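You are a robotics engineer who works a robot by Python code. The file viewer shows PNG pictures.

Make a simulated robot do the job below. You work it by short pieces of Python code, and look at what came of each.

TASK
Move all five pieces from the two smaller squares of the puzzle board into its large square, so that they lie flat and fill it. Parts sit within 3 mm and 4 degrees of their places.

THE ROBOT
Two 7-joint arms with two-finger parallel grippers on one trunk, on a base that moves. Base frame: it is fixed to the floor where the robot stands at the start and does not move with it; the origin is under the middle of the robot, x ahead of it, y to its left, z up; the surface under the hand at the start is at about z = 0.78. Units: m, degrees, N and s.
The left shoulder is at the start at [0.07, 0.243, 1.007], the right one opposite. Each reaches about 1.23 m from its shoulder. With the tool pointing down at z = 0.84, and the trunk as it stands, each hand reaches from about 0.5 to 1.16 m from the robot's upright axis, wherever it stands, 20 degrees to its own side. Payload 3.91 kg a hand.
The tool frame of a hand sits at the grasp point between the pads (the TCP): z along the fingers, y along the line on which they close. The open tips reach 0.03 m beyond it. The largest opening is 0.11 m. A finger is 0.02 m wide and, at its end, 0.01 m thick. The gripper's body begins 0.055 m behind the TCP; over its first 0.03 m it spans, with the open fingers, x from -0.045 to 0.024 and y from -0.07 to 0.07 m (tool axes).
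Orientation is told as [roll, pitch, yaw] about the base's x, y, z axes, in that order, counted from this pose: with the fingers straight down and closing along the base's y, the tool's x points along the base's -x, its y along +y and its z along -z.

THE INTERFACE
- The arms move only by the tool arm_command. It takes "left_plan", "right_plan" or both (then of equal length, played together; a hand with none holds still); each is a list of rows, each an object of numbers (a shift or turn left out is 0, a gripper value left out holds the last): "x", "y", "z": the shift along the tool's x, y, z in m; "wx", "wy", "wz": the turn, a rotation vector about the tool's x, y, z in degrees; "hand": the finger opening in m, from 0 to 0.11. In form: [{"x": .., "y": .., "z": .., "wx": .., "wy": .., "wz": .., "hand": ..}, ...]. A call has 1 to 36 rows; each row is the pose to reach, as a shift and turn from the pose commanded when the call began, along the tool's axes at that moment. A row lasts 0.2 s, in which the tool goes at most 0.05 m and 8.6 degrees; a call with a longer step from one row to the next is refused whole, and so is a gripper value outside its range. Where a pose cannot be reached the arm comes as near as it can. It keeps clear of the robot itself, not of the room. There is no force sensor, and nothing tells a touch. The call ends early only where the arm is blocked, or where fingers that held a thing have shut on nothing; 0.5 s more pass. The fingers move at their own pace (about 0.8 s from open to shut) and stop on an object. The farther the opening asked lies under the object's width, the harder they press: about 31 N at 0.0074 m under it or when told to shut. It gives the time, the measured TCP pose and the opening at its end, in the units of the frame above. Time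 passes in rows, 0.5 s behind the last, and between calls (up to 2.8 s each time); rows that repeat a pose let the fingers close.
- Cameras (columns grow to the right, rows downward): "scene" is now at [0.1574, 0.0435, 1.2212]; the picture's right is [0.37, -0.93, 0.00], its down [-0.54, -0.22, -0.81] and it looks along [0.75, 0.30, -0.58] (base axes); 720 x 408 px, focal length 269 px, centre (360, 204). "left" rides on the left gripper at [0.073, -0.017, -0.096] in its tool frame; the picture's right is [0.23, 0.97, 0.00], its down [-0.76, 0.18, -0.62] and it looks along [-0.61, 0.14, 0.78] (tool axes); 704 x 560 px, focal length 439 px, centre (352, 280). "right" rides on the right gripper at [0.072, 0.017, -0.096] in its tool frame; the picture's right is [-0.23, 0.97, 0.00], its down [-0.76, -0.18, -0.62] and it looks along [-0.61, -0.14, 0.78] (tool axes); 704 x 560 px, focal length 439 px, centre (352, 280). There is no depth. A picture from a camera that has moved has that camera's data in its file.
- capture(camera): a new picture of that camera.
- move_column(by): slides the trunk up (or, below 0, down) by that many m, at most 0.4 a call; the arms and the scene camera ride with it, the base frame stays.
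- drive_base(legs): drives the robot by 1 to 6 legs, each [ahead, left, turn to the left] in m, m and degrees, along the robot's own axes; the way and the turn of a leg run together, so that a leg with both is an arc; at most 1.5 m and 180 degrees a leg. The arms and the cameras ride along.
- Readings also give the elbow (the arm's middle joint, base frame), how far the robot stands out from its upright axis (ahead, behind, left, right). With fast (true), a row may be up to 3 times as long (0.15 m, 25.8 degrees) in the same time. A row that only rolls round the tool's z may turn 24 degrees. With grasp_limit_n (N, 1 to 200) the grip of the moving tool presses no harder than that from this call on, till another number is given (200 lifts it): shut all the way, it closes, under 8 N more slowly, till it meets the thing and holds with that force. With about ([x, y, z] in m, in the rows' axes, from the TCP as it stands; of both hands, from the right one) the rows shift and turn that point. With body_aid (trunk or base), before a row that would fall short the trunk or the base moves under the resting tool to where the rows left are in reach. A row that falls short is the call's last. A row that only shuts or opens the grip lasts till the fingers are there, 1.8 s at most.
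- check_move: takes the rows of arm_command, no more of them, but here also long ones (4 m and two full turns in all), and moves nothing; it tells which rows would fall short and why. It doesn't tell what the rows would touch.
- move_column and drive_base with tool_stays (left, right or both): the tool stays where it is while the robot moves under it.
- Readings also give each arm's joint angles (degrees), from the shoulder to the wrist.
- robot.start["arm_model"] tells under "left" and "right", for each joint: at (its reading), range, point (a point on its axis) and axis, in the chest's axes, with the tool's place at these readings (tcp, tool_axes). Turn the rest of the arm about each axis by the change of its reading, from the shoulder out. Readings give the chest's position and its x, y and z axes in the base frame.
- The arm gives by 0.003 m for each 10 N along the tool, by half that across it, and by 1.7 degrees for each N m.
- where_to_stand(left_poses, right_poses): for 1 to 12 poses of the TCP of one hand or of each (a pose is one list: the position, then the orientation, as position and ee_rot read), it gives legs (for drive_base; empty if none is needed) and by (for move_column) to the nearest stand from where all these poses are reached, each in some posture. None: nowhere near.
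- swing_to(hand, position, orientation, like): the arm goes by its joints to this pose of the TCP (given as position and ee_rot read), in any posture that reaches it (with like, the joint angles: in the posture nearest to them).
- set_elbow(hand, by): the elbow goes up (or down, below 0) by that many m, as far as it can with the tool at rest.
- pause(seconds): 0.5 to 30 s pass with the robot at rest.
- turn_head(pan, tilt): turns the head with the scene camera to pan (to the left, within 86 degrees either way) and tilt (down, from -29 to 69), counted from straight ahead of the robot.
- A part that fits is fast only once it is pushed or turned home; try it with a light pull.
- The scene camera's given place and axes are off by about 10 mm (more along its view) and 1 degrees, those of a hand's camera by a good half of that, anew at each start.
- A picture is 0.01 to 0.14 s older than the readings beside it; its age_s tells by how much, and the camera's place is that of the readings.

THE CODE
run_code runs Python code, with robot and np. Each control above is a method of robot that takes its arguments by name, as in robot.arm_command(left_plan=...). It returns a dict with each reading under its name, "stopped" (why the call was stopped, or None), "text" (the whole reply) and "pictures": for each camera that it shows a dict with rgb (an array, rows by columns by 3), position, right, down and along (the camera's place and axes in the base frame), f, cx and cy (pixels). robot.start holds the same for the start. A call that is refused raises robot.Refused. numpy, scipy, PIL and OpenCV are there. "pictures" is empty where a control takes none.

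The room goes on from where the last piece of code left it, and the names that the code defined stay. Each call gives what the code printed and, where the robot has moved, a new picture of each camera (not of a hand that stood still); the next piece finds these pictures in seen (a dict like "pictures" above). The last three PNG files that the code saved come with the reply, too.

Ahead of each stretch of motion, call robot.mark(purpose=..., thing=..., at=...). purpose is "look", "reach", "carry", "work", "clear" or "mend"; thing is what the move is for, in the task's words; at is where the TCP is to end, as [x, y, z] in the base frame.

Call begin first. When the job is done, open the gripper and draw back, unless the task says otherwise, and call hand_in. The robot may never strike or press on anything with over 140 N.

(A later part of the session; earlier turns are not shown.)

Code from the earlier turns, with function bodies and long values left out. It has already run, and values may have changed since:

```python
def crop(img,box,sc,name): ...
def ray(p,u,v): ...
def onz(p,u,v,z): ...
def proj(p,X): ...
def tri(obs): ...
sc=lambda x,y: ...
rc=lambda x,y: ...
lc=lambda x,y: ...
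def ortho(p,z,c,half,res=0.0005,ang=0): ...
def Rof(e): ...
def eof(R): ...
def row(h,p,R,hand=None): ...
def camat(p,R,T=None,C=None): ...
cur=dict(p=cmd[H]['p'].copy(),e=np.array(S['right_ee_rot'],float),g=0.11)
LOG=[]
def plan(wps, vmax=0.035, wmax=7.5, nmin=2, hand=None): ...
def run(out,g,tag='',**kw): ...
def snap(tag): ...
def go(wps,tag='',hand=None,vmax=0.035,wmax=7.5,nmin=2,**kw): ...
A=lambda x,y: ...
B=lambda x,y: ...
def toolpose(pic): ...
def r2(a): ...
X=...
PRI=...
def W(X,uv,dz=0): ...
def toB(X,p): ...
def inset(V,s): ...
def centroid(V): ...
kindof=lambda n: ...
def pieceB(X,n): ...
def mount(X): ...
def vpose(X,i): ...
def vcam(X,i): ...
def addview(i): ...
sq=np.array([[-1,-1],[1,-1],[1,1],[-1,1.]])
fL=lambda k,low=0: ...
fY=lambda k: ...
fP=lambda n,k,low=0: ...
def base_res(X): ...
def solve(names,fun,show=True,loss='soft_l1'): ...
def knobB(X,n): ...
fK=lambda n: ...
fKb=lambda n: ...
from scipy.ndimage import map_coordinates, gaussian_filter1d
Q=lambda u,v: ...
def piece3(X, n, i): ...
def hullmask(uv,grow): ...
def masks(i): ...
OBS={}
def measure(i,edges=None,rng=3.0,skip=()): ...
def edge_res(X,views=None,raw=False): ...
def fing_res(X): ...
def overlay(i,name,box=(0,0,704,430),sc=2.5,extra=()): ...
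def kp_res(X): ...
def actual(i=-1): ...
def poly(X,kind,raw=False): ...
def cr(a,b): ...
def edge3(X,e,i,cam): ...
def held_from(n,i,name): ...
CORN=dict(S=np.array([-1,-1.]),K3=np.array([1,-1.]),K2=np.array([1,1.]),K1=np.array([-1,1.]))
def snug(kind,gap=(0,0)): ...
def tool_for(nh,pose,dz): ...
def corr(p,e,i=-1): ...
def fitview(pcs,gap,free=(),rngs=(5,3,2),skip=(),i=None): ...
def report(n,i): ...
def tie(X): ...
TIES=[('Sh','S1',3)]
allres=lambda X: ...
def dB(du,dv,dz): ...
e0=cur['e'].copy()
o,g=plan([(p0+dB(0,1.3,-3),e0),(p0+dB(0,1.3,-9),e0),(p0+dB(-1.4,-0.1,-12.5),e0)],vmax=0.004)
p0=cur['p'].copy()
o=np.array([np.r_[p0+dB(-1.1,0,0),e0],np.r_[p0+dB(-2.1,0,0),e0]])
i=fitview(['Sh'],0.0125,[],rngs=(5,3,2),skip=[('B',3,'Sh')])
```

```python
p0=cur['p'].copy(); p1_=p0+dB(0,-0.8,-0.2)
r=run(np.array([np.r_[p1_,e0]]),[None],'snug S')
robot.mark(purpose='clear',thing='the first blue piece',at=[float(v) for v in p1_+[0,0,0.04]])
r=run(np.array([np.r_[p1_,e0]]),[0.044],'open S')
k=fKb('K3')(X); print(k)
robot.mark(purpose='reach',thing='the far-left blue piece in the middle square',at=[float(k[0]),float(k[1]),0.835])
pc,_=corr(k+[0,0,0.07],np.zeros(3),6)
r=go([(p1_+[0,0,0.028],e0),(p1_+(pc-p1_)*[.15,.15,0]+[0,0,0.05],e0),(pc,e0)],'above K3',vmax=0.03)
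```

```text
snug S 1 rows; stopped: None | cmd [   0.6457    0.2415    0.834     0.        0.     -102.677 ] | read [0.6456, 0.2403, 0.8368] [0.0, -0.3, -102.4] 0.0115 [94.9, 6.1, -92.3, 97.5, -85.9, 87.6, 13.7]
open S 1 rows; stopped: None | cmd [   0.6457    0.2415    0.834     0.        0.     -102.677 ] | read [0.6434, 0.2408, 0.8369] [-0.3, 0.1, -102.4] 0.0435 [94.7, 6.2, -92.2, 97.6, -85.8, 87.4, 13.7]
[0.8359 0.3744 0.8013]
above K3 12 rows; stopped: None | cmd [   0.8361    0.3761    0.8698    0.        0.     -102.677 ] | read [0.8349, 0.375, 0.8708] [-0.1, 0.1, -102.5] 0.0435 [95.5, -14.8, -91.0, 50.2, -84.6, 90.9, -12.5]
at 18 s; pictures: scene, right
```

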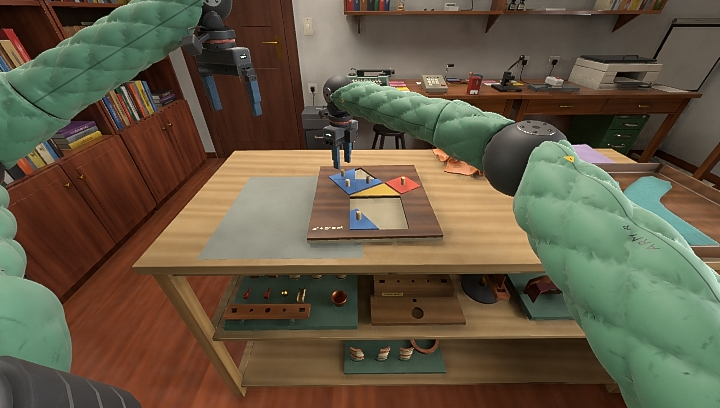

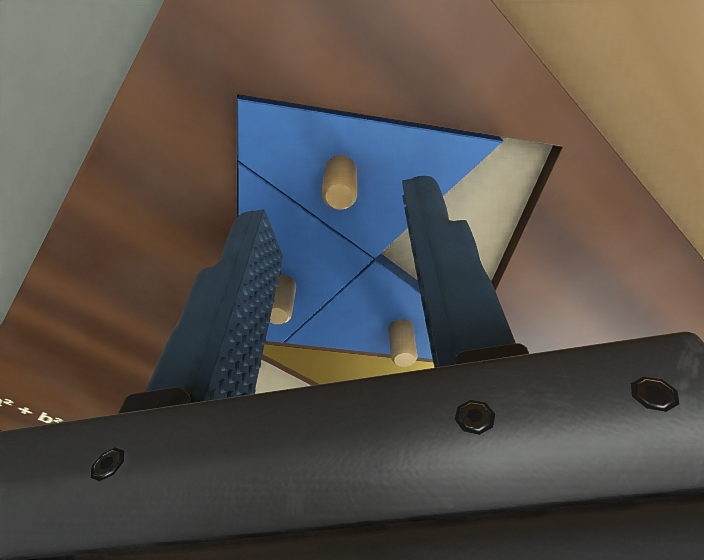

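```python
zb=X['board'][2]
c1=vcam(X,1);c9=vcam(X,9)
for c,u,v in [(c1,182.3,390.7),(c1,177,5),(c1,560,15.5),(c1,700,163),(c9,164,0),(c9,0,325),(c9,492,0),(c9,703,259),(c9,562,146.5),(c9,237,95)]: print(toB(X,onz(c,u,v,zb)))
X['rim']=np.array([-0.1755,0.153,-0.0995,0.2775]); X['med']=np.array([-0.0562,0.1705,0.0637])
X['rim']=np.array([toB(X,onz(c9,164,0,zb))[0],toB(X,onz(c1,177,5,zb))[0],toB(X,onz(c1,560,15.5,zb))[1],toB(X,onz(c9,492,0,zb))[1]])
cM=(toB(X,onz(c9,562,146.5,zb)),toB(X,onz(c9,237,95,zb))); hM=np.linalg.norm(cM[0]-cM[1])/2
X['med']=np.r_[cM[0]-r2(X['shape'][1])@[hM,hM],hM]; PRI['med']=(X['med'].copy(),0.002); PRI['rim']=(X['rim'].copy(),0.002); print(X['med'])
_e3=edge3
def edge3(X,e,i,cam):
    if e[0]=='R':
        a,b,c,d=X['rim']; V=W(X,[[a,c],[b,c],[b,d],[a,d]]); a,b=V[e[1]],V[(e[1]+1)%4]
        a,b=a+(b-a)*e[3][0],a+(b-a)*e[3][1]; m=(a+b)/2; return a,b,m+0.05*(V.mean(0)-m)
    if e[0]=='M':
        V=W(X,X['med'][:2]+sq*X['med'][2]@r2(X['shape'][1]).T); a,b=V[e[1]],V[(e[1]+1)%4]; m=(a+b)/2; return a,b,m+0.1*(m-V.mean(0))
    return _e3(X,e,i,cam)
def measure(i,edges=None,rng=3.0,skip=()):
    cam=vcam(X,i); img=LOG[i]['pic']['rgb'].astype(float); M=masks(i); pcs=LOG[i]['pcs']; out=[]
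    MT={}
    for n in pcs:
        t,b,_,upv=piece3(X,n,i); b=b.copy(); b[:,2]=np.maximum(b[:,2],X['board'][2]); MT[n]=hullmask(proj(cam,np.r_[t,b]),6)
    if edges is None:
        edges=[(t,k) for k in range(4) for t in('L','Lb','M')]+[('Y',k) for k in range(3)]
        for k in range(4):
            a,b,_=edge3(X,('R',k,'',(0,1)),i,cam); tt=np.linspace(0,1,200); Pw=a+tt[:,None]*(b-a); uv=proj(cam,Pw)
            ok=((Pw-cam['position'])@cam['along']>0.03)&(uv[:,0]>0)&(uv[:,0]<704)&(uv[:,1]>0)&(uv[:,1]<430)
            if ok.sum()>5: edges.append(('R',k,'',(round(float(tt[ok].min()),2),round(float(tt[ok].max()),2))))
        for n in pcs: edges+=[('T',k,n) for k in range(4)]+[('B',k,n) for k in range(4)]+[('K',k,n) for k in range(2)]
    for e in edges:
        if e in skip or e[:2] in skip: continue
        a,b,c=edge3(X,e,i,cam)
        if min((a-cam['position'])@cam['along'],(b-cam['position'])@cam['along'])<0.02: continue
        ua,ub,uc=proj(cam,[a,b,c]); ln=np.linalg.norm(ub-ua); d=(ub-ua)/ln; nn=np.array([-d[1],d[0]])
        if nn@(uc-ua)>0: nn=-nn
        if e[0] in('B','Lb'):
            a2,b2,_=edge3(X,(('T',)+e[1:]) if e[0]=='B' else ('L',e[1]),i,cam); wv=(proj(cam,(a2+b2)/2)-ua)@nn
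            if e[0]=='B':
                if wv>-4.5: continue
                nn=-nn
            elif wv<4.5: continue
        m=M['grip'].copy()
        for n in pcs:
            own=len(e)>2 and e[2]==n; eheld=len(e)>2 and e[2][-1:]=='h'
            if not(own and e[0]=='K'): m|=M['k'+n]
            if own: continue
            if e[0] in('L','M'): m|=MT[n]
            elif n[-1]=='h' or e[0]=='Lb' or (e[0]=='B' and a[2]<X['board'][2]+0.003): m|=M[n]
        pts=[]; ss=np.arange(-rng-1,rng+1.01,0.25)
        for t in np.arange(5,ln-4,4.):
            u=ua+d*t
            if not(4<u[0]<700 and 4<u[1]<555) or m[int(u[1]),int(u[0])]: continue
            if e[0]=='B' and a[2]<X['board'][2]:
                q=toB(X,onz(cam,*(u-3*nn),X['board'][2]))
                if np.abs(q).max()>X['L'][0] and np.abs((q-X['med'][:2])@r2(X['shape'][1])).max()>X['med'][2]: continue
            G=u+ss[:,None,None]*nn+np.arange(-1.5,2)[None,:,None]*d
            prof=np.stack([map_coordinates(img[...,ch],[G[...,1]-.5,G[...,0]-.5],order=1,mode='nearest').mean(1) for ch in range(3)],1)
            gr=np.linalg.norm(gaussian_filter1d(prof,2.2,axis=0,order=1,mode='nearest'),axis=1)*4
            pk=[j for j in range(4,len(ss)-4) if gr[j]>=gr[j-1] and gr[j]>gr[j+1] and gr[j]>max(9,0.5*gr.max())]
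            if not pk: continue
            j=pk[0]; off=ss[j]+0.25*0.5*(gr[j-1]-gr[j+1])/(gr[j-1]-2*gr[j]+gr[j+1]); pts.append((t,off))
        if len(pts)<3: continue
        pts=np.array(pts); ok=np.abs(pts[:,1]-np.median(pts[:,1]))<max(1.2,rng*.6)
        for it in range(4):
            if ok.sum()<3: break
            co=np.polyfit(pts[ok,0],pts[ok,1],1); rs=pts[:,1]-np.polyval(co,pts[:,0]); ok=np.abs(rs)<max(0.35,2.2*np.median(np.abs(rs))*1.48)
        if ok.sum()<3: continue
        tt=pts[ok,0]; te=tt.mean()+np.array([-1,1])*tt.std()*1.3
        sig=np.sqrt(0.25**2+(0.6**2+4*rs[ok].var())/ok.sum()*2)*(1.6 if e[0] in('K','B','Lb','R') else 1)
        if e[0]=='T' and cr(b-a,[0,0,1])@(cam['position']-a)>0: sig*=1.8
        out.append((e,ua+te[:,None]*d+np.polyval(co,te)[:,None]*nn,nn,sig,ua+tt[:,None]*d+pts[ok,1][:,None]*nn))
    OBS[i]=out
i=fitview(['K1','K2','K3'],0.0435,['K3','rim','med'],rngs=(6,3,2))
for j in [0,1,2,3,4]: measure(j,rng=3)
OBS.pop(5);OBS.pop(6)
PRI['oK3']=(r2(90)@X['oS'],0.0005)
glob=lambda:[n for n in X if not(n[0]=='v' and int(n[1:]) not in OBS)]
s=solve(glob(),allres)
print([x for x in edge_res(X,raw=True) if np.abs(x[2]).max()>0.7])
overlay(9,'a.png'); print(fKb('K3')(X),actual())
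```

```text
[0.1528 0.2691]
[ 0.153  -0.0602]
[-0.0449 -0.101 ]
[-0.1764 -0.0463]
[-0.1778  0.2011]
[-0.1779  0.008 ]
[-0.0973  0.2704]
[0.0608 0.2703]
[-0.0372  0.2577]
[-0.1443  0.1911]
[-0.0574  0.1708  0.0631]
rms 0.9948573802225134 62
  v9 [-0.     -0.0008  0.0005  0.0939  0.0463  0.038 ] +- [0.0002 0.0002 0.0002 0.0876 0.0811 0.0562]
  K3 [-0.0902  0.1971 -0.05  ] +- [0.0001 0.0002 0.1653]
  rim [-0.1771  0.153  -0.101   0.2702] +- [0.0002 0.002  0.002  0.0002]
  med [-0.0564  0.1707  0.0632] +- [0.0004 0.0016 0.0012]
[(('M', 1), [0.01, -0.02]), (('L', 2), [-0.38, -0.39]), (('M', 2), [-0.06, 0.08]), (('Y', 0), [0.19, 0.2]), (('Y', 2), [-0.31, -0.57]), (('R', 2, '', (0.28, 0.75)), [0.19, -0.16]), (('R', 3, '', (0.19, 0.71)), [0.36, -0.59]), (('T', 0, 'K1'), [0.63, 0.32]), (('T', 1, 'K1'), [0.07, 0.02]), (('T', 3, 'K1'), [0.85, 0.87]), (('B', 3, 'K1'), [0.55, 0.6]), (('K', 0, 'K1'), [-0.73, -0.09]), (('K', 1, 'K1'), [0.34, 0.31]), (('T', 0, 'K2'), [0.52, 0.58]), (('T', 1, 'K2'), [-0.57, -0.41]), (('T', 3, 'K2'), [-0.13, -0.16]), (('K', 0, 'K2'), [-2.01, -1.91]), (('T', 0, 'K3'), [0.12, 0.1]), (('T', 1, 'K3'), [0.81, 1.05]), (('T', 2, 'K3'), [-0.27, -0.46]), (('T', 3, 'K3'), [0.55, 0.11]), (('K', 0, 'K3'), [-0.56, -0.7]), (('K', 1, 'K3'), [0.84, 1.19])]
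rms 0.5979362592174341 388
  mT [-0.0001  0.0039  0.0005] +- [0.0003 0.0003 0.0008]
  mR [ 0.0298  0.335  -0.2545] +- [0.0615 0.0804 0.0847]
  board [ 0.6976  0.2076  0.7984 24.1079] +- [0.0002 0.0002 0.0008 0.1019]
  L [0.0746] +- [0.0001]
  dep [0.0077] +- [0.0001]
  up [0.0027] +- [0.0001]
  yel [-0.0745  0.0794  0.0745  0.0793  0.0333  0.1461] +- [0.0004 0.0002 0.0002 0.0002 0.0002 0.0003]
  shape [ 0.1479 31.8595  0.0003] +- [0.0006 0.0869 0.0002]
  knob [0.0065 0.0225] +- [0.0001 0.0008]
  fing [0.0098 0.0556 0.0299] +- [0.0002 0.0003 0.0007]
  S0 [ -0.0042   0.022  157.8107] +- [0.0001 0.0001 0.1232]
  K1 [-0.0226  0.1437 -0.0365] +- [0.0002 0.0002 0.1664]
  K2 [-0.0831  0.137  -0.1421] +- [0.0002 0.0003 0.1479]
  K3 [-0.09    0.1975 -0.0959] +- [0.0002 0.0003 0.1502]
  RD [ 0.0914  0.1356 -0.085 ] +- [0.0002 0.0002 0.1897]
  v0 [ 0.0002  0.0004  0.0001  0.0692 -0.0138 -0.0203] +- [0.0004 0.0004 0.0004 0.0685 0.0762 0.0616]
  v1 [ 0.0003 -0.0002 -0.     -0.0721 -0.0366  0.0189] +- [0.0003 0.0003 0.0003 0.0726 0.065  0.0536]
  oS [-0.003   0.0071] +- [0.0003 0.0004]
  oK1 [0.0067 0.0029] +- [0.0004 0.0005]
  oK2 [ 0.0029 -0.007 ] +- [0.0007 0.0011]
  oK3 [-0.0071 -0.0029] +- [0.0003 0.0004]
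  oRD [-0.0002 -0.0001] +- [0.0003 0.0008]
  v2 [ 0.0001 -0.0001 -0.0003 -0.0444 -0.0599  0.0533] +- [0.0002 0.0002 0.0002 0.0701 0.0636 0.055 ]
  v3 [-0.0004 -0.0002 -0.0011 -0.008   0.0299 -0.0759] +- [0.0003 0.0002 0.0003 0.0787 0.0716 0.0586]
  S1 [ -0.0047   0.022  157.8144] +- [0.0001 0.0002 0.1386]
  bev [0.0002] +- [0.0001]
  rs [-0.0001] +- [0.0001]
  Sh [ 0.0003  0.0003  0.0341 -0.108  -0.1183 36.4552] +- [0.0005 0.0003 0.0008 0.2013 0.1531 0.1734]
  v4 [-0.0004  0.0004  0.0007 -0.0462 -0.0332  0.0306] +- [0.0003 0.0003 0.0003 0.0811 0.0829 0.0843]
  rim [-0.1771  0.1532 -0.1     0.2706] +- [0.0003 0.0003 0.0002 0.0004]
  med [-0.0562  0.1708  0.0634] +- [0.0004 0.0016 0.0012]
  v9 [ 0.0001 -0.0002  0.0003  0.004  -0.0167 -0.0302] +- [0.0003 0.0004 0.0003 0.0858 0.083  0.0651]
[(0, ('T', 0, 'S0'), array([-0.09, -0.76])), (2, ('T', 3, 'S0'), array([-1.56,  0.24])), (2, ('T', 2, 'K2'), array([0.56, 0.73])), (3, ('T', 2, 'S1'), array([ 1.74, -0.77])), (3, ('T', 3, 'S1'), array([-1.35, -0.81])), (3, ('T', 3, 'RD'), array([-0.67, -0.97])), (4, ('T', 2, 'Sh'), array([-0.72, -0.85])), (4, ('T', 3, 'Sh'), array([0.94, 0.71])), (9, ('T', 3, 'K1'), array([0.62, 0.77])), (9, ('T', 1, 'K3'), array([0.49, 0.75]))]
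[0.8356 0.3757 0.8011] (array([0.8358, 0.3751, 0.8712]), array([  -0.0678,    0.0857, -102.5035]))
at 18 s; pictures: a.png
```

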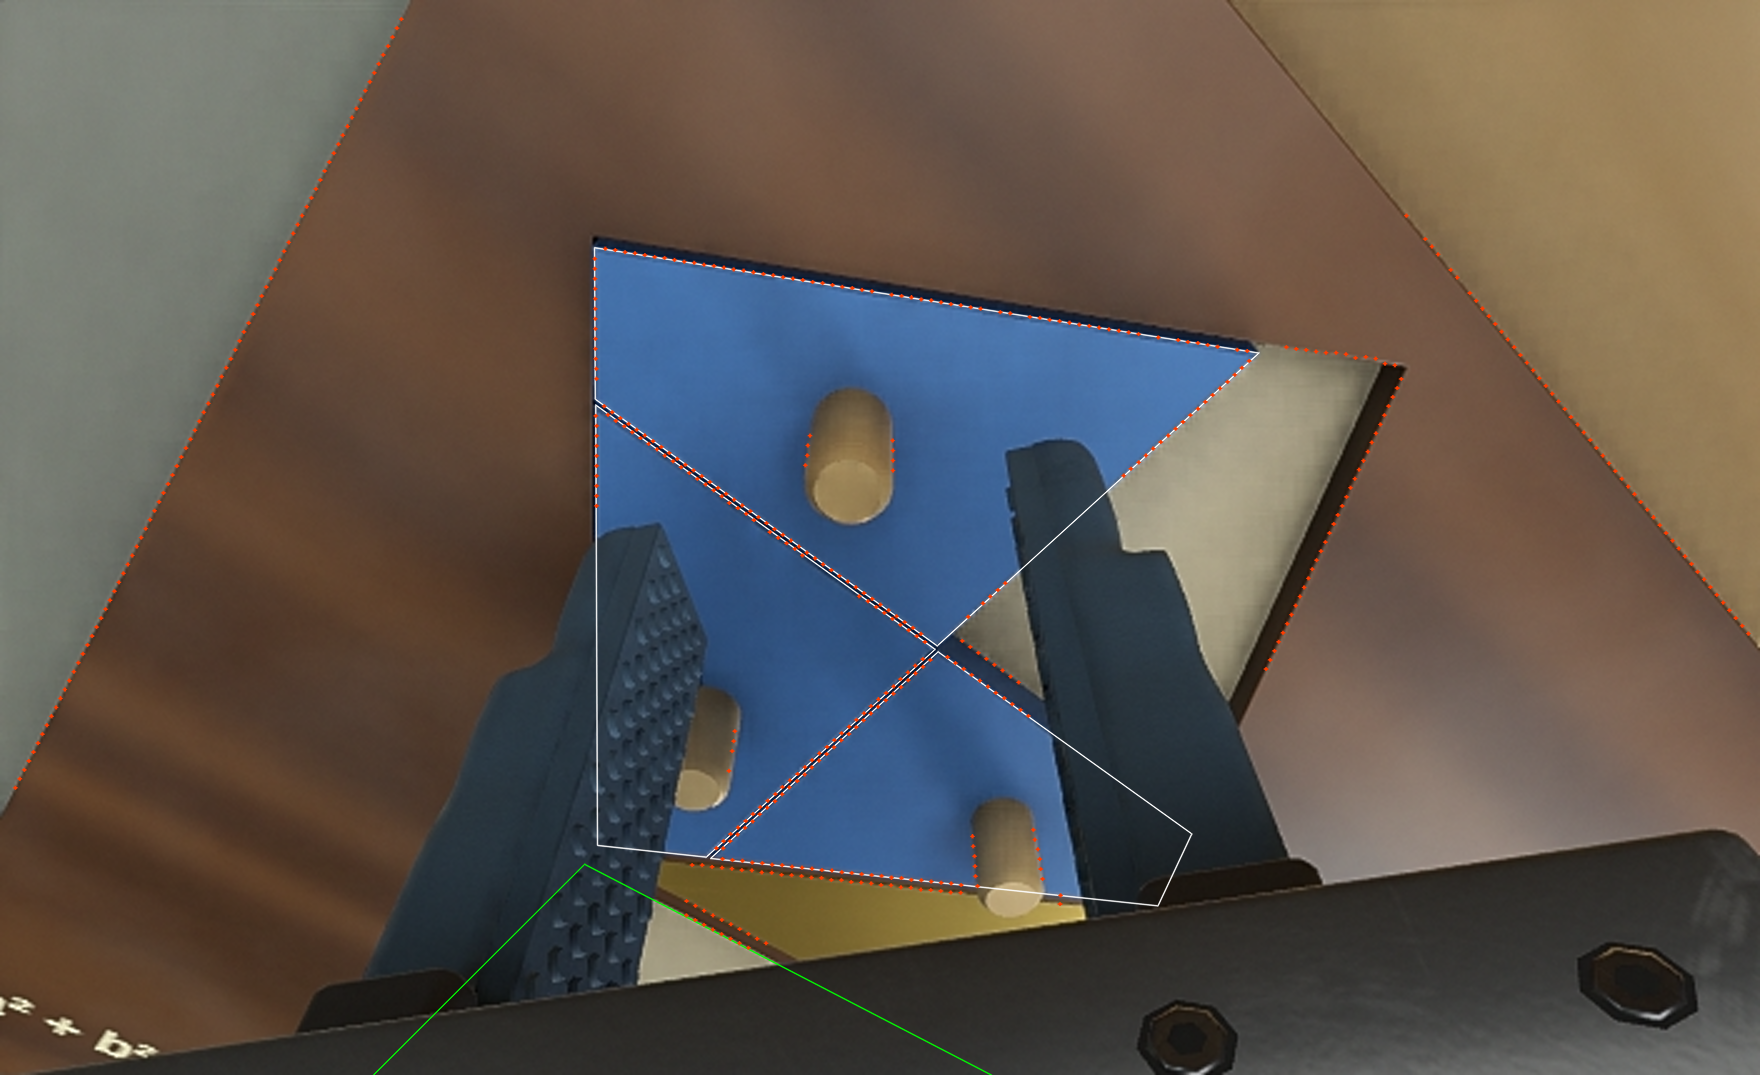

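```python
def pick(n,tag):
    k=fKb(n)(X); pa,ea=actual()
    tgt=cur['p']+(k-Rof(ea)@[0,0.0003,0]+[0,0,0.034]-pa)
    o,g=plan([(tgt,cur['e'])],vmax=0.015)
    return run(np.r_[o,o[-1:]],g+[0.0],tag)
r=pick('K3','grip K3')
X['K3g']=X['K3'].copy()
i=fitview(['K1','K2','K3g'],0.0125,['K3g']); held_from('K3g',i,'K3h'); overlay(i,'a.png'); print(i)
```

```text
grip K3 6 rows; stopped: None | cmd [   0.8357    0.3767    0.8338    0.        0.     -102.677 ] | read [0.8345, 0.3773, 0.8357] [-0.3, -0.1, -102.4] 0.0117 [93.4, -15.0, -92.3, 50.2, -85.5, 89.2, -12.5]
rms 1.0949852521822085 32
  v10 [-0.0001  0.0009 -0.0008  0.0908 -0.0357 -0.2108] +- [0.0001 0.0001 0.0001 0.0963 0.0784 0.0582]
  K3g [-0.0904  0.1975  0.0072] +- [0.0001 0.0001 0.1561]
[(('M', 1), [0.05, -0.3]), (('M', 2), [-0.86, -0.23]), (('R', 2, '', (0.44, 0.78)), [-0.01, -0.94]), (('R', 3, '', (0.17, 0.51)), [-0.5, 0.12]), (('T', 0, 'K1'), [-0.04, 0.13]), (('B', 3, 'K1'), [0.4, 0.41]), (('T', 0, 'K2'), [-0.45, -0.57]), (('T', 1, 'K2'), [0.21, -0.38]), (('T', 3, 'K2'), [-0.16, -0.09]), (('T', 0, 'K3g'), [0.06, 0.22]), (('T', 1, 'K3g'), [0.55, 0.81]), (('T', 2, 'K3g'), [0.34, -0.37]), (('T', 3, 'K3g'), [0.28, 0.41])]
K3h [-0.0011 -0.      0.0339  0.2184  0.0171 36.7186]
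10
at 20 s; pictures: scene, right, a.png
```

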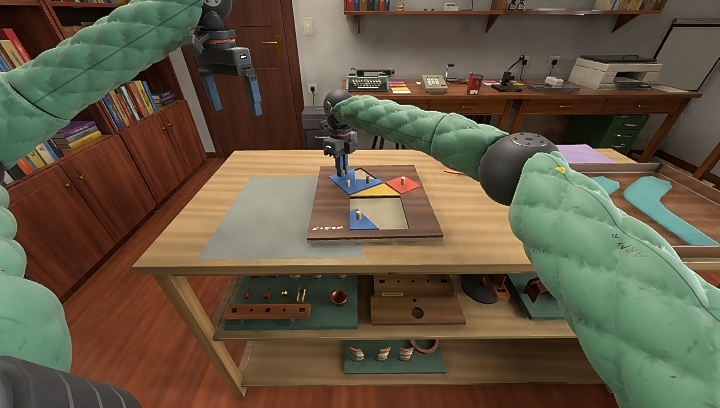

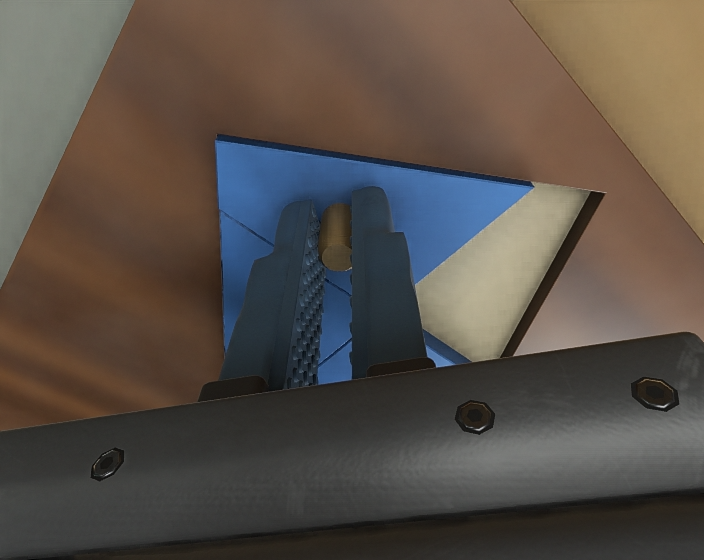

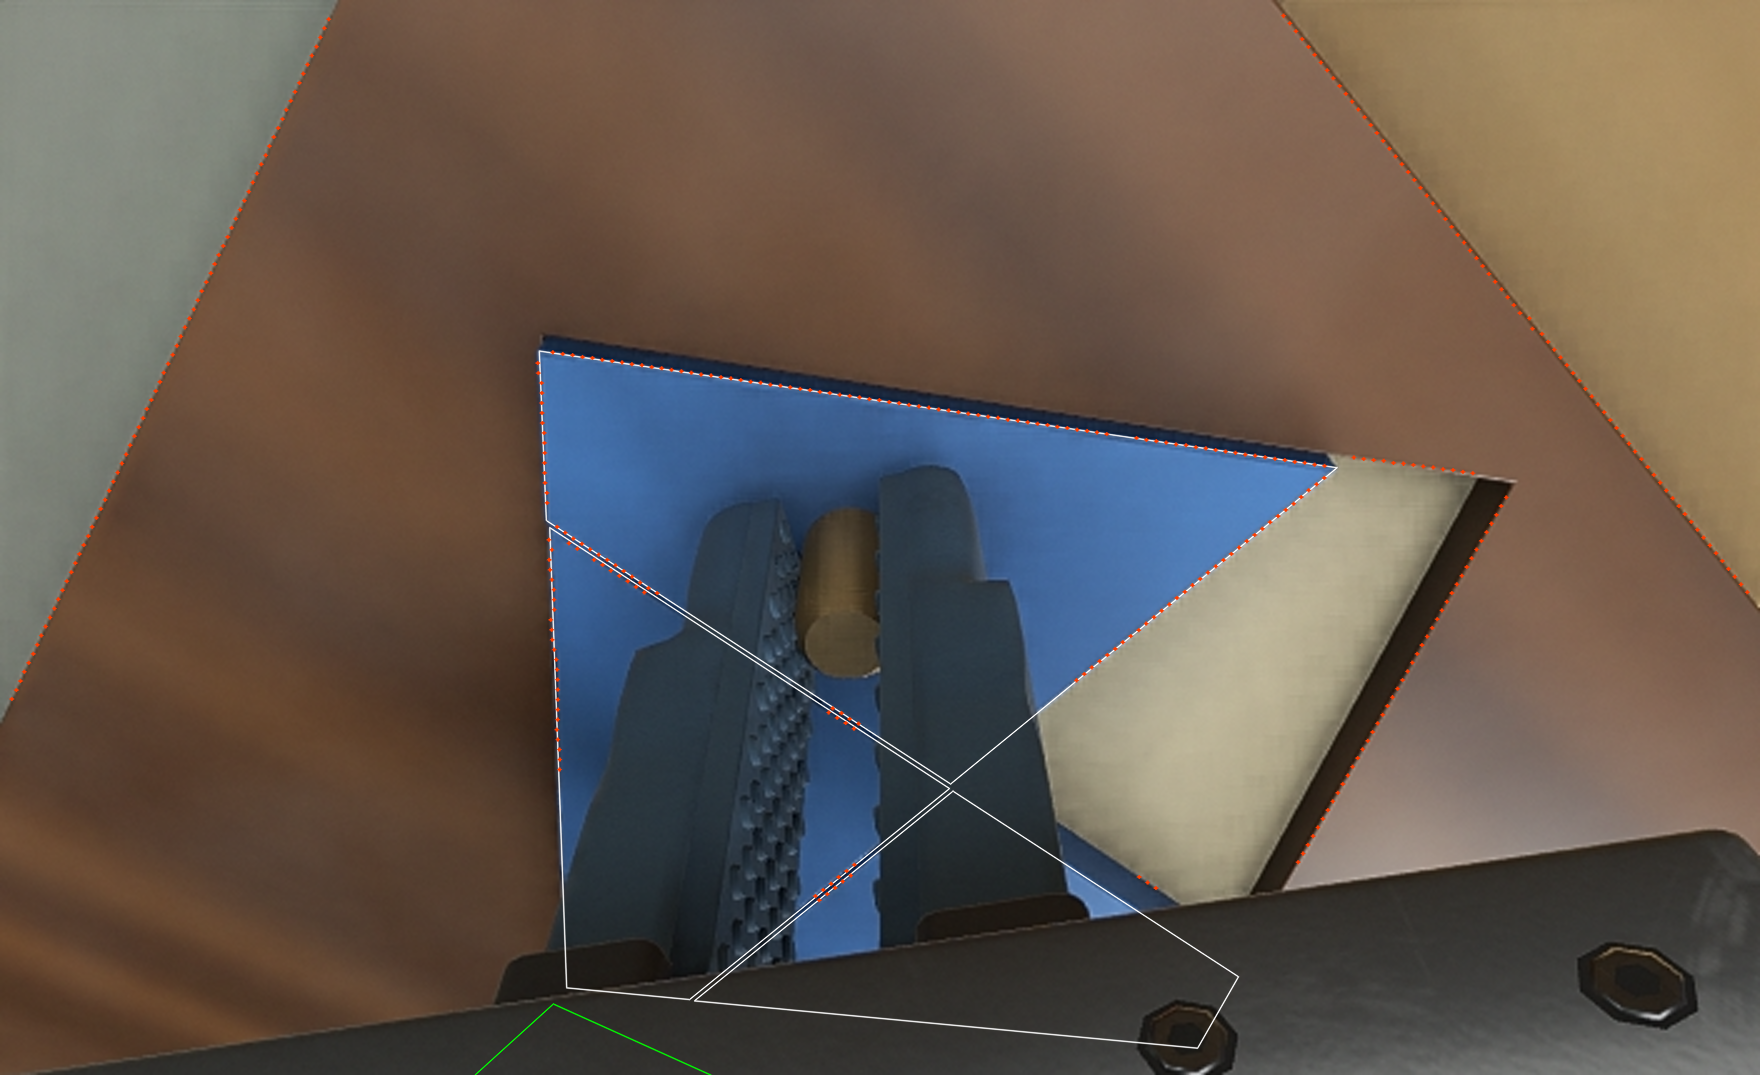

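```python
X['S2']=snug('S',(0.0004,0.0004)); PRI['S2']=(X['S2'].copy(),np.array([.001,.001,.7]))
OFF=np.array([0.0013,0.0006,-0.0016])
def carry(nh,gap,thing,tag,dz=0.0145):
    kd=kindof(nh); p,e=tool_for(nh,snug(kd,gap),dz); pc=p+OFF
    _,ec=corr(p,e); ec[:2]=0
    pf,_=tool_for(nh,snug(kd),0)
    robot.mark(purpose='carry',thing=thing,at=[float(v) for v in pf])
    p0=cur['p'].copy(); e0=cur['e'].copy(); d=(pc-p0)*[1,1,0]; u=d/np.linalg.norm(d)
    o1=np.array([np.r_[p0+[0,0,h],e0] for h in (0.004,0.012)])
    sv=cur['p'].copy(); cur['p']=o1[-1,:3].copy()
    o,g=plan([(p0+[0,0,0.03],e0),(p0+u*0.015+[0,0,0.047],e0),(p0+d-u*0.045+[0,0,0.047],ec),(pc+[0,0,0.012],ec),(pc,ec)],vmax=0.03)
    cur['p']=sv
    o=np.r_[o1,o]
    return run(o,[None]*len(o),tag)
r=carry('K3h',(0.002,0.0045),'the second blue piece, to the near-right corner of the large square','hover K3')
i=fitview(['S2','K3h'],0.0125,['K3h','S2'],rngs=(6,3,2)); report('K3h',i); report('S2',i); overlay(i,'a.png')
```

```text
hover K3 15 rows; stopped: None | cmd [   0.67      0.1607    0.8479    0.        0.     -102.6843] | read [0.6688, 0.159, 0.8493] [-0.3, -0.1, -102.4] 0.0117 [95.0, 14.5, -91.3, 101.9, -85.5, 88.7, 9.8]
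rms 0.8166691571098332 43
  v11 [-0.0001  0.0004 -0.0009  0.0149  0.0573  0.0563] +- [0.0002 0.0002 0.0002 0.0697 0.0836 0.0754]
  K3h [-0.0013 -0.      0.0338 -0.1085 -0.354  36.5698] +- [0.0001 0.0001 0.0001 0.2791 0.2769 0.175 ]
  S2 [-0.0482 -0.0406 -0.1686] +- [0.0002 0.0002 0.157 ]
[(('L', 1), [-0.07, -0.01]), (('Lb', 1), [-0.0, -0.09]), (('R', 0, '', (0.33, 1.0)), [-0.07, 0.17]), (('R', 1, '', (0.0, 0.36)), [-0.15, 0.33]), (('T', 0, 'S2'), [0.04, -0.19]), (('T', 1, 'S2'), [-0.38, -0.63]), (('T', 3, 'S2'), [-0.09, 0.38]), (('B', 1, 'S2'), [-0.42, -0.34]), (('K', 0, 'S2'), [0.44, 0.32]), (('T', 0, 'K3h'), [-0.01, 0.06]), (('T', 1, 'K3h'), [0.8, 1.23]), (('T', 2, 'K3h'), [-0.38, 0.13]), (('T', 3, 'K3h'), [0.36, 0.2]), (('B', 1, 'K3h'), [0.36, 0.17])]
K3h turn 0.01 bottom above floor mm [15.48 14.69 14.91 15.17]
   wall gaps (u,v) mm of O, acute, obtuse: [[1.45, 5.42], [1.46, 78.61], [74.98, 5.4]]
S2 turn -0.17 bottom above floor mm [0. 0. 0. 0.]
   wall gaps (u,v) mm of O, acute, obtuse: [[-0.16, 0.83], [73.04, 0.61], [0.06, 74.36]]
at 24 s; pictures: scene, right, a.png
```

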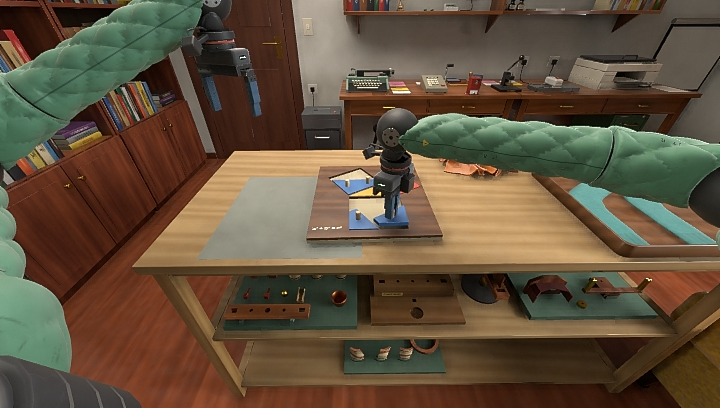

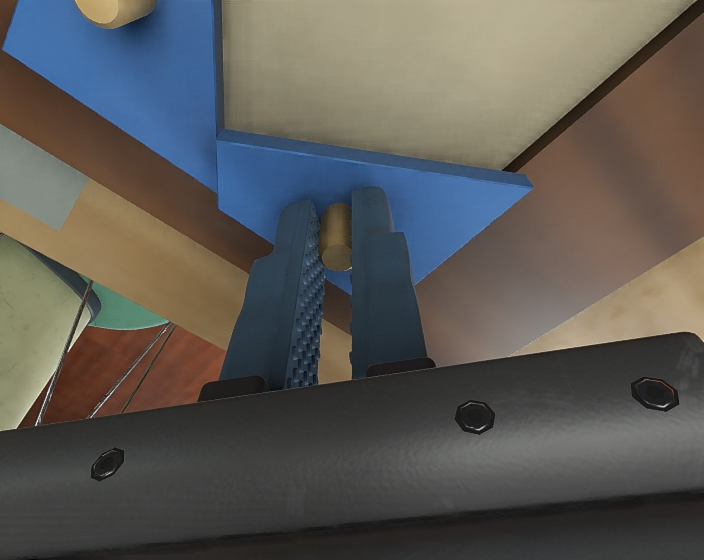

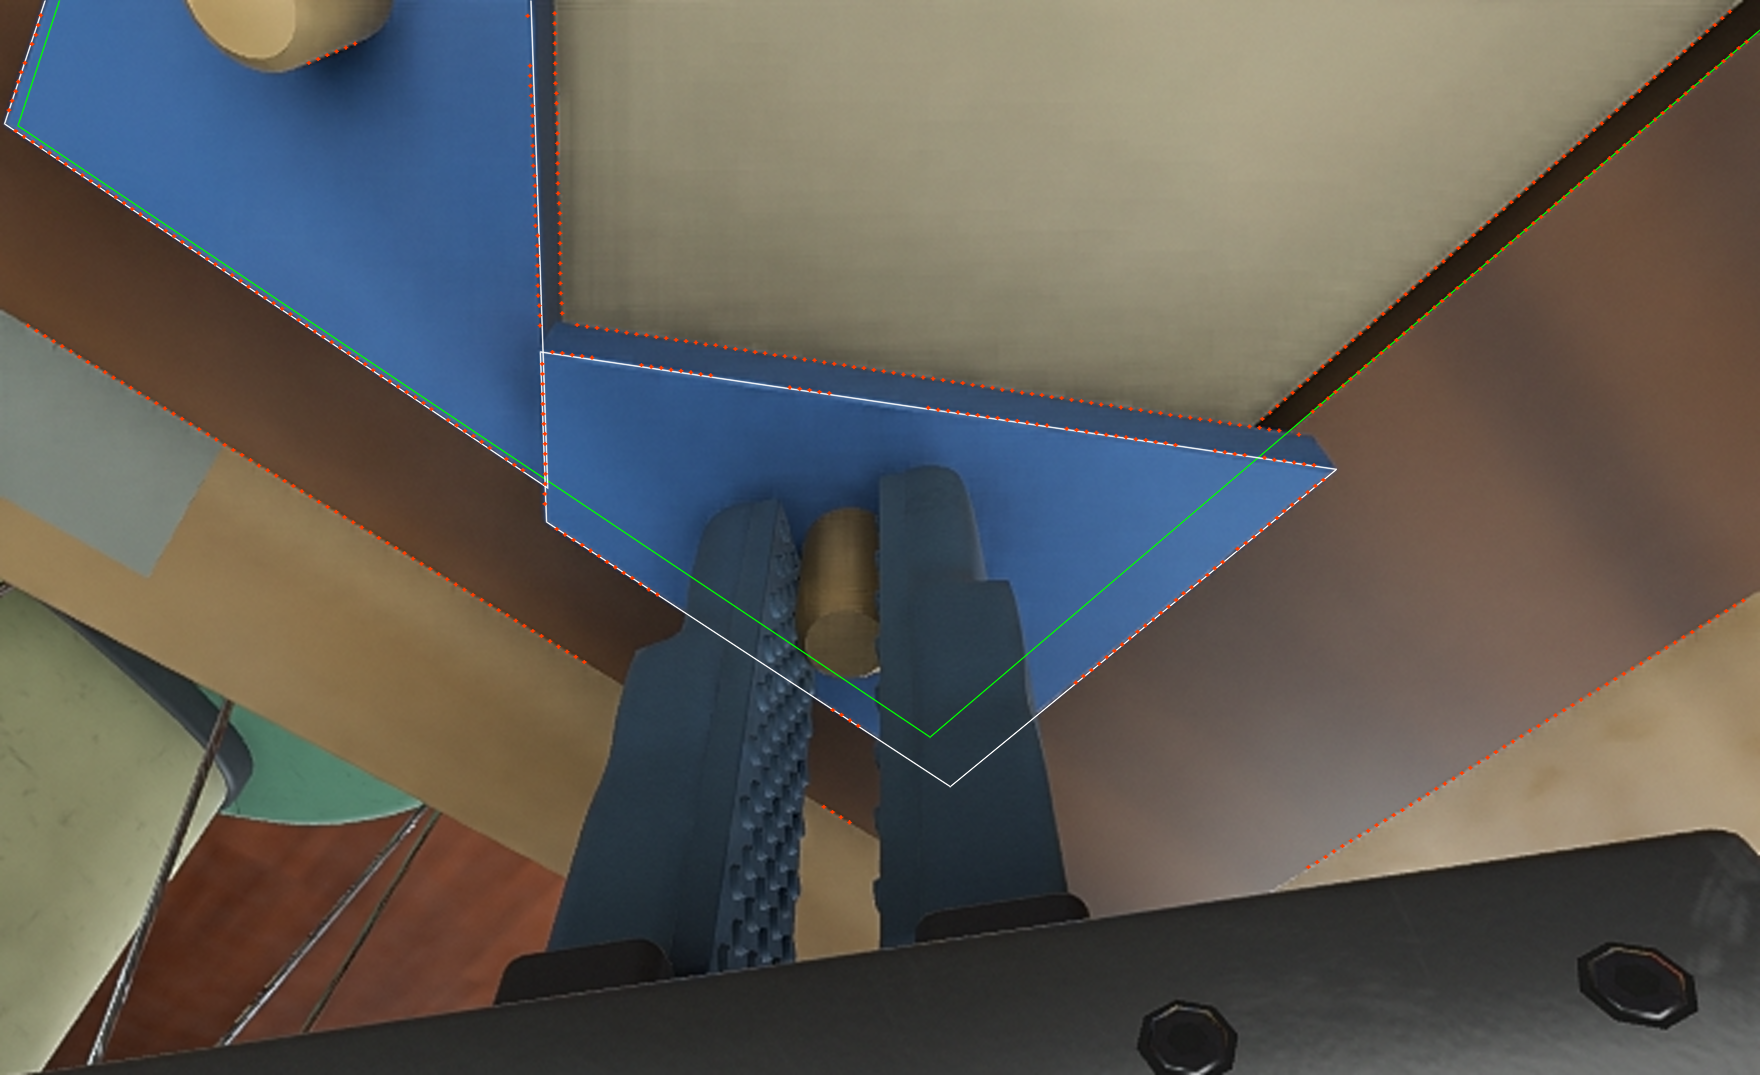

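```python
p0=cur['p'].copy();e0=cur['e'].copy()
o,g=plan([(p0+dB(-0.5,0,-4),e0),(p0+dB(-0.5,0,-11),e0),(p0+dB(0.3,-2,-13.5),e0),(p0+dB(1.6,-5.6,-14.2),e0)],vmax=0.0045)
r=run(o,g,'down K3')
i=fitview(['S2','K3h'],0.0117,['S2','K3h']); report('K3h',i); report('S2',i); overlay(i,'a.png')
```

```text
down K3 7 rows; stopped: None | cmd [   0.6656    0.157     0.8337    0.        0.     -102.6843] | read [0.6648, 0.1575, 0.8359] [-0.1, 0.1, -102.6] 0.0117 [94.6, 14.9, -92.4, 103.0, -86.5, 87.4, 10.4]
rms 0.8706610249805151 41
  v12 [-0.0008  0.0008  0.0005 -0.0181  0.0978  0.0484] +- [0.0002 0.0002 0.0002 0.0796 0.0917 0.0802]
  S2 [-0.0479 -0.0407  0.1415] +- [0.0002 0.0002 0.1781]
  K3h [-0.0012 -0.0001  0.0337  0.132  -0.2972 36.5675] +- [0.0001 0.0001 0.0002 0.2513 0.2707 0.1702]
[(('L', 1), [-0.23, -0.05]), (('Lb', 1), [0.08, -0.19]), (('R', 0, '', (0.35, 1.0)), [0.06, -0.22]), (('R', 1, '', (0.0, 0.33)), [-0.32, -0.07]), (('T', 0, 'S2'), [-0.05, -0.19]), (('T', 1, 'S2'), [-0.77, -0.68]), (('B', 1, 'S2'), [-0.15, -0.35]), (('K', 0, 'S2'), [0.26, 0.28]), (('T', 0, 'K3h'), [0.08, 0.09]), (('T', 1, 'K3h'), [0.89, 1.18]), (('T', 2, 'K3h'), [0.06, 0.06]), (('T', 3, 'K3h'), [0.24, 0.04]), (('B', 1, 'K3h'), [0.45, 0.36])]
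K3h turn 0.09 bottom above floor mm [0.85 0.84 0.61 0.65]
   wall gaps (u,v) mm of O, acute, obtuse: [[0.12, 0.74], [0.24, 73.94], [73.65, 0.63]]
S2 turn 0.14 bottom above floor mm [0. 0. 0. 0.]
   wall gaps (u,v) mm of O, acute, obtuse: [[0.32, 0.6], [73.52, 0.78], [0.14, 74.13]]
at 25 s; pictures: scene, right, a.png
```

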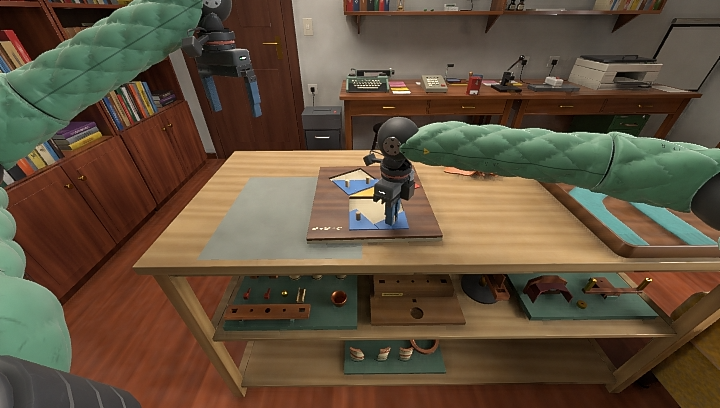

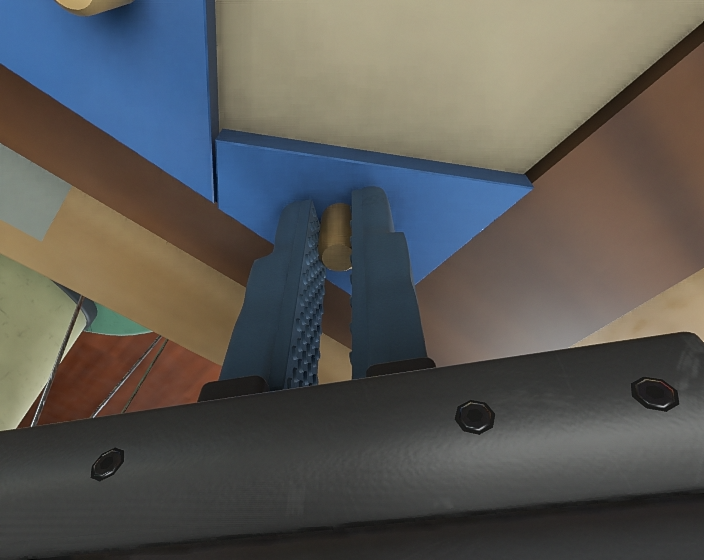

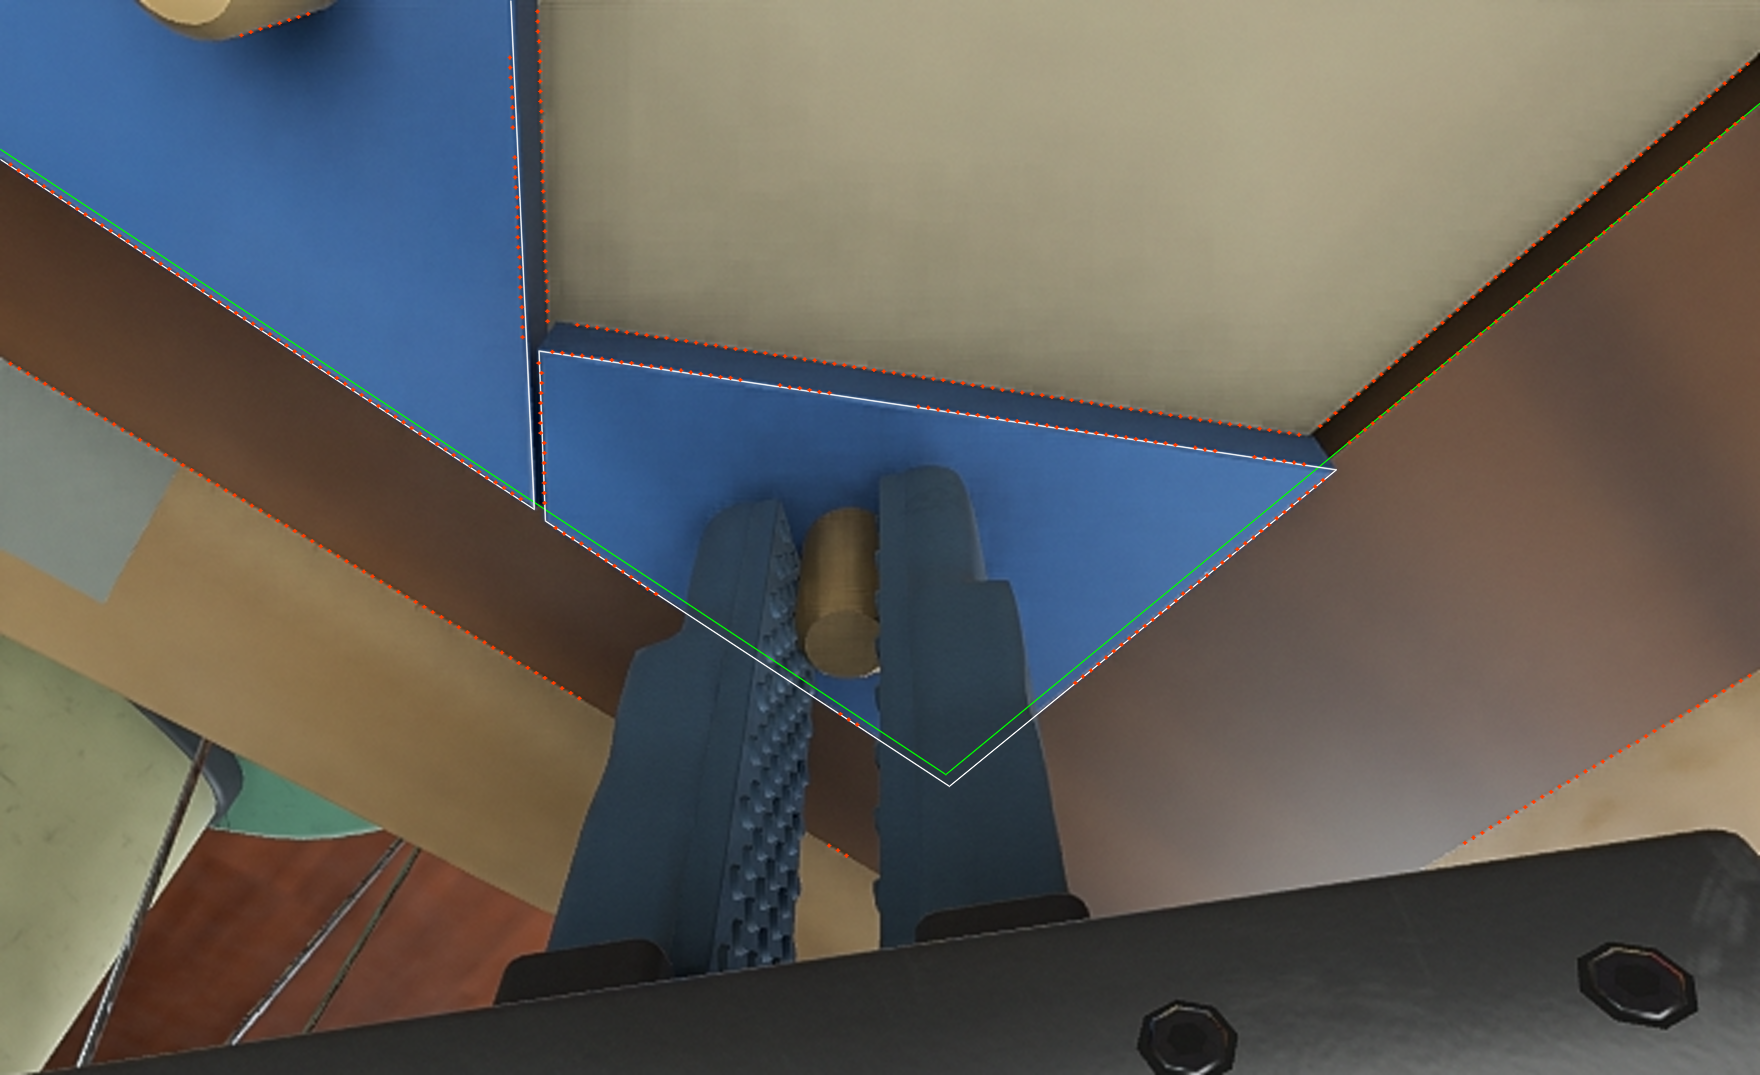

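```python
def release_and_go(nudge,what,nxt,nxtwhat,yaw=None):
    e0=cur['e'].copy(); p1_=cur['p']+dB(*nudge)
    robot.mark(purpose='clear',thing=what,at=[float(v) for v in p1_+[0,0,0.04]])
    run(np.array([np.r_[p1_,e0]]*2),[None,0.044],'open')
    k=fKb(nxt)(X)
    robot.mark(purpose='reach',thing=nxtwhat,at=[float(k[0]),float(k[1]),0.835])
    pc=k+[0,0,0.07]+OFF; e1=e0 if yaw is None else np.array([0,0,yaw])
    return go([(p1_+[0,0,0.028],e0),(p1_+(pc-p1_)*[.15,.15,0]+[0,0,0.048],e0+(e1-e0)*.15),(pc,e1)],'above '+nxt,vmax=0.03)
r=release_and_go((0,-0.4,-0.6),'the second blue piece','K2','the near-left blue piece in the middle square')
X['K32']=snug('K3',(0.0002,0.0004)); PRI['K32']=(X['K32'].copy(),np.array([.001,.001,.7]))
X['K2a']=X['K2'].copy();X['K1a']=X['K1'].copy()
for n in('K2a','K1a'): PRI[n]=(X[n].copy(),np.array([.001,.001,.7]))
i=fitview(['K1a','K2a','RD','S2','K32'],0.0435,['K2a','K1a'],rngs=(6,3,2)); overlay(i,'a.png'); print(i,fKb('K2a')(X),actual())
```

```text
open 2 rows; stopped: None | cmd [   0.6652    0.1568    0.8331    0.        0.     -102.6843] | read [0.6631, 0.1563, 0.8351] [0.0, 0.1, -102.6] 0.0438 [94.6, 14.9, -92.5, 103.2, -86.6, 87.3, 10.6]
above K2 11 rows; stopped: None | cmd [   0.7848    0.3345    0.8695    0.        0.     -102.6843] | read [0.7832, 0.3352, 0.8717] [-0.2, 0.1, -102.6] 0.0438 [95.6, -6.9, -90.7, 67.0, -84.6, 90.4, -3.6]
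rms 0.9198457287980735 54
  v14 [ 0.0003  0.0012  0.0008  0.0017  0.0306 -0.0114] +- [0.0001 0.0001 0.0001 0.0645 0.0485 0.0495]
  K2a [-0.0829  0.1369 -0.0538] +- [0.0001 0.0001 0.1198]
  K1a [-0.0225  0.1437 -0.0094] +- [0.0001 0.0001 0.1485]
[(('M', 1), [0.27, -0.09]), (('L', 2), [-0.26, -0.41]), (('Y', 0), [0.14, 0.26]), (('Y', 1), [-0.09, 0.08]), (('Y', 2), [-0.5, -0.42]), (('R', 0, '', (0.08, 0.35)), [-0.34, -0.29]), (('R', 3, '', (0.4, 0.72)), [-0.1, 0.13]), (('T', 0, 'K1a'), [0.56, -0.01]), (('T', 1, 'K1a'), [-0.09, 0.12]), (('T', 2, 'K1a'), [0.05, -0.01]), (('T', 3, 'K1a'), [-0.28, -0.5]), (('K', 0, 'K1a'), [0.79, 0.83]), (('T', 0, 'K2a'), [-0.21, -0.38]), (('T', 1, 'K2a'), [-0.15, 0.27]), (('T', 2, 'K2a'), [0.07, 0.09]), (('T', 3, 'K2a'), [-0.09, -0.44]), (('K', 0, 'K2a'), [1.64, 1.45]), (('K', 1, 'K2a'), [-0.77, -0.67]), (('T', 1, 'RD'), [0.05, 0.03]), (('T', 2, 'RD'), [0.42, 0.72]), (('T', 3, 'RD'), [0.27, -0.88])]
14 [0.7834 0.3336 0.8011] (array([0.7844, 0.3351, 0.8719]), array([  -0.1267,    0.0732, -102.5603]))
at 29 s; pictures: scene, right, a.png
```

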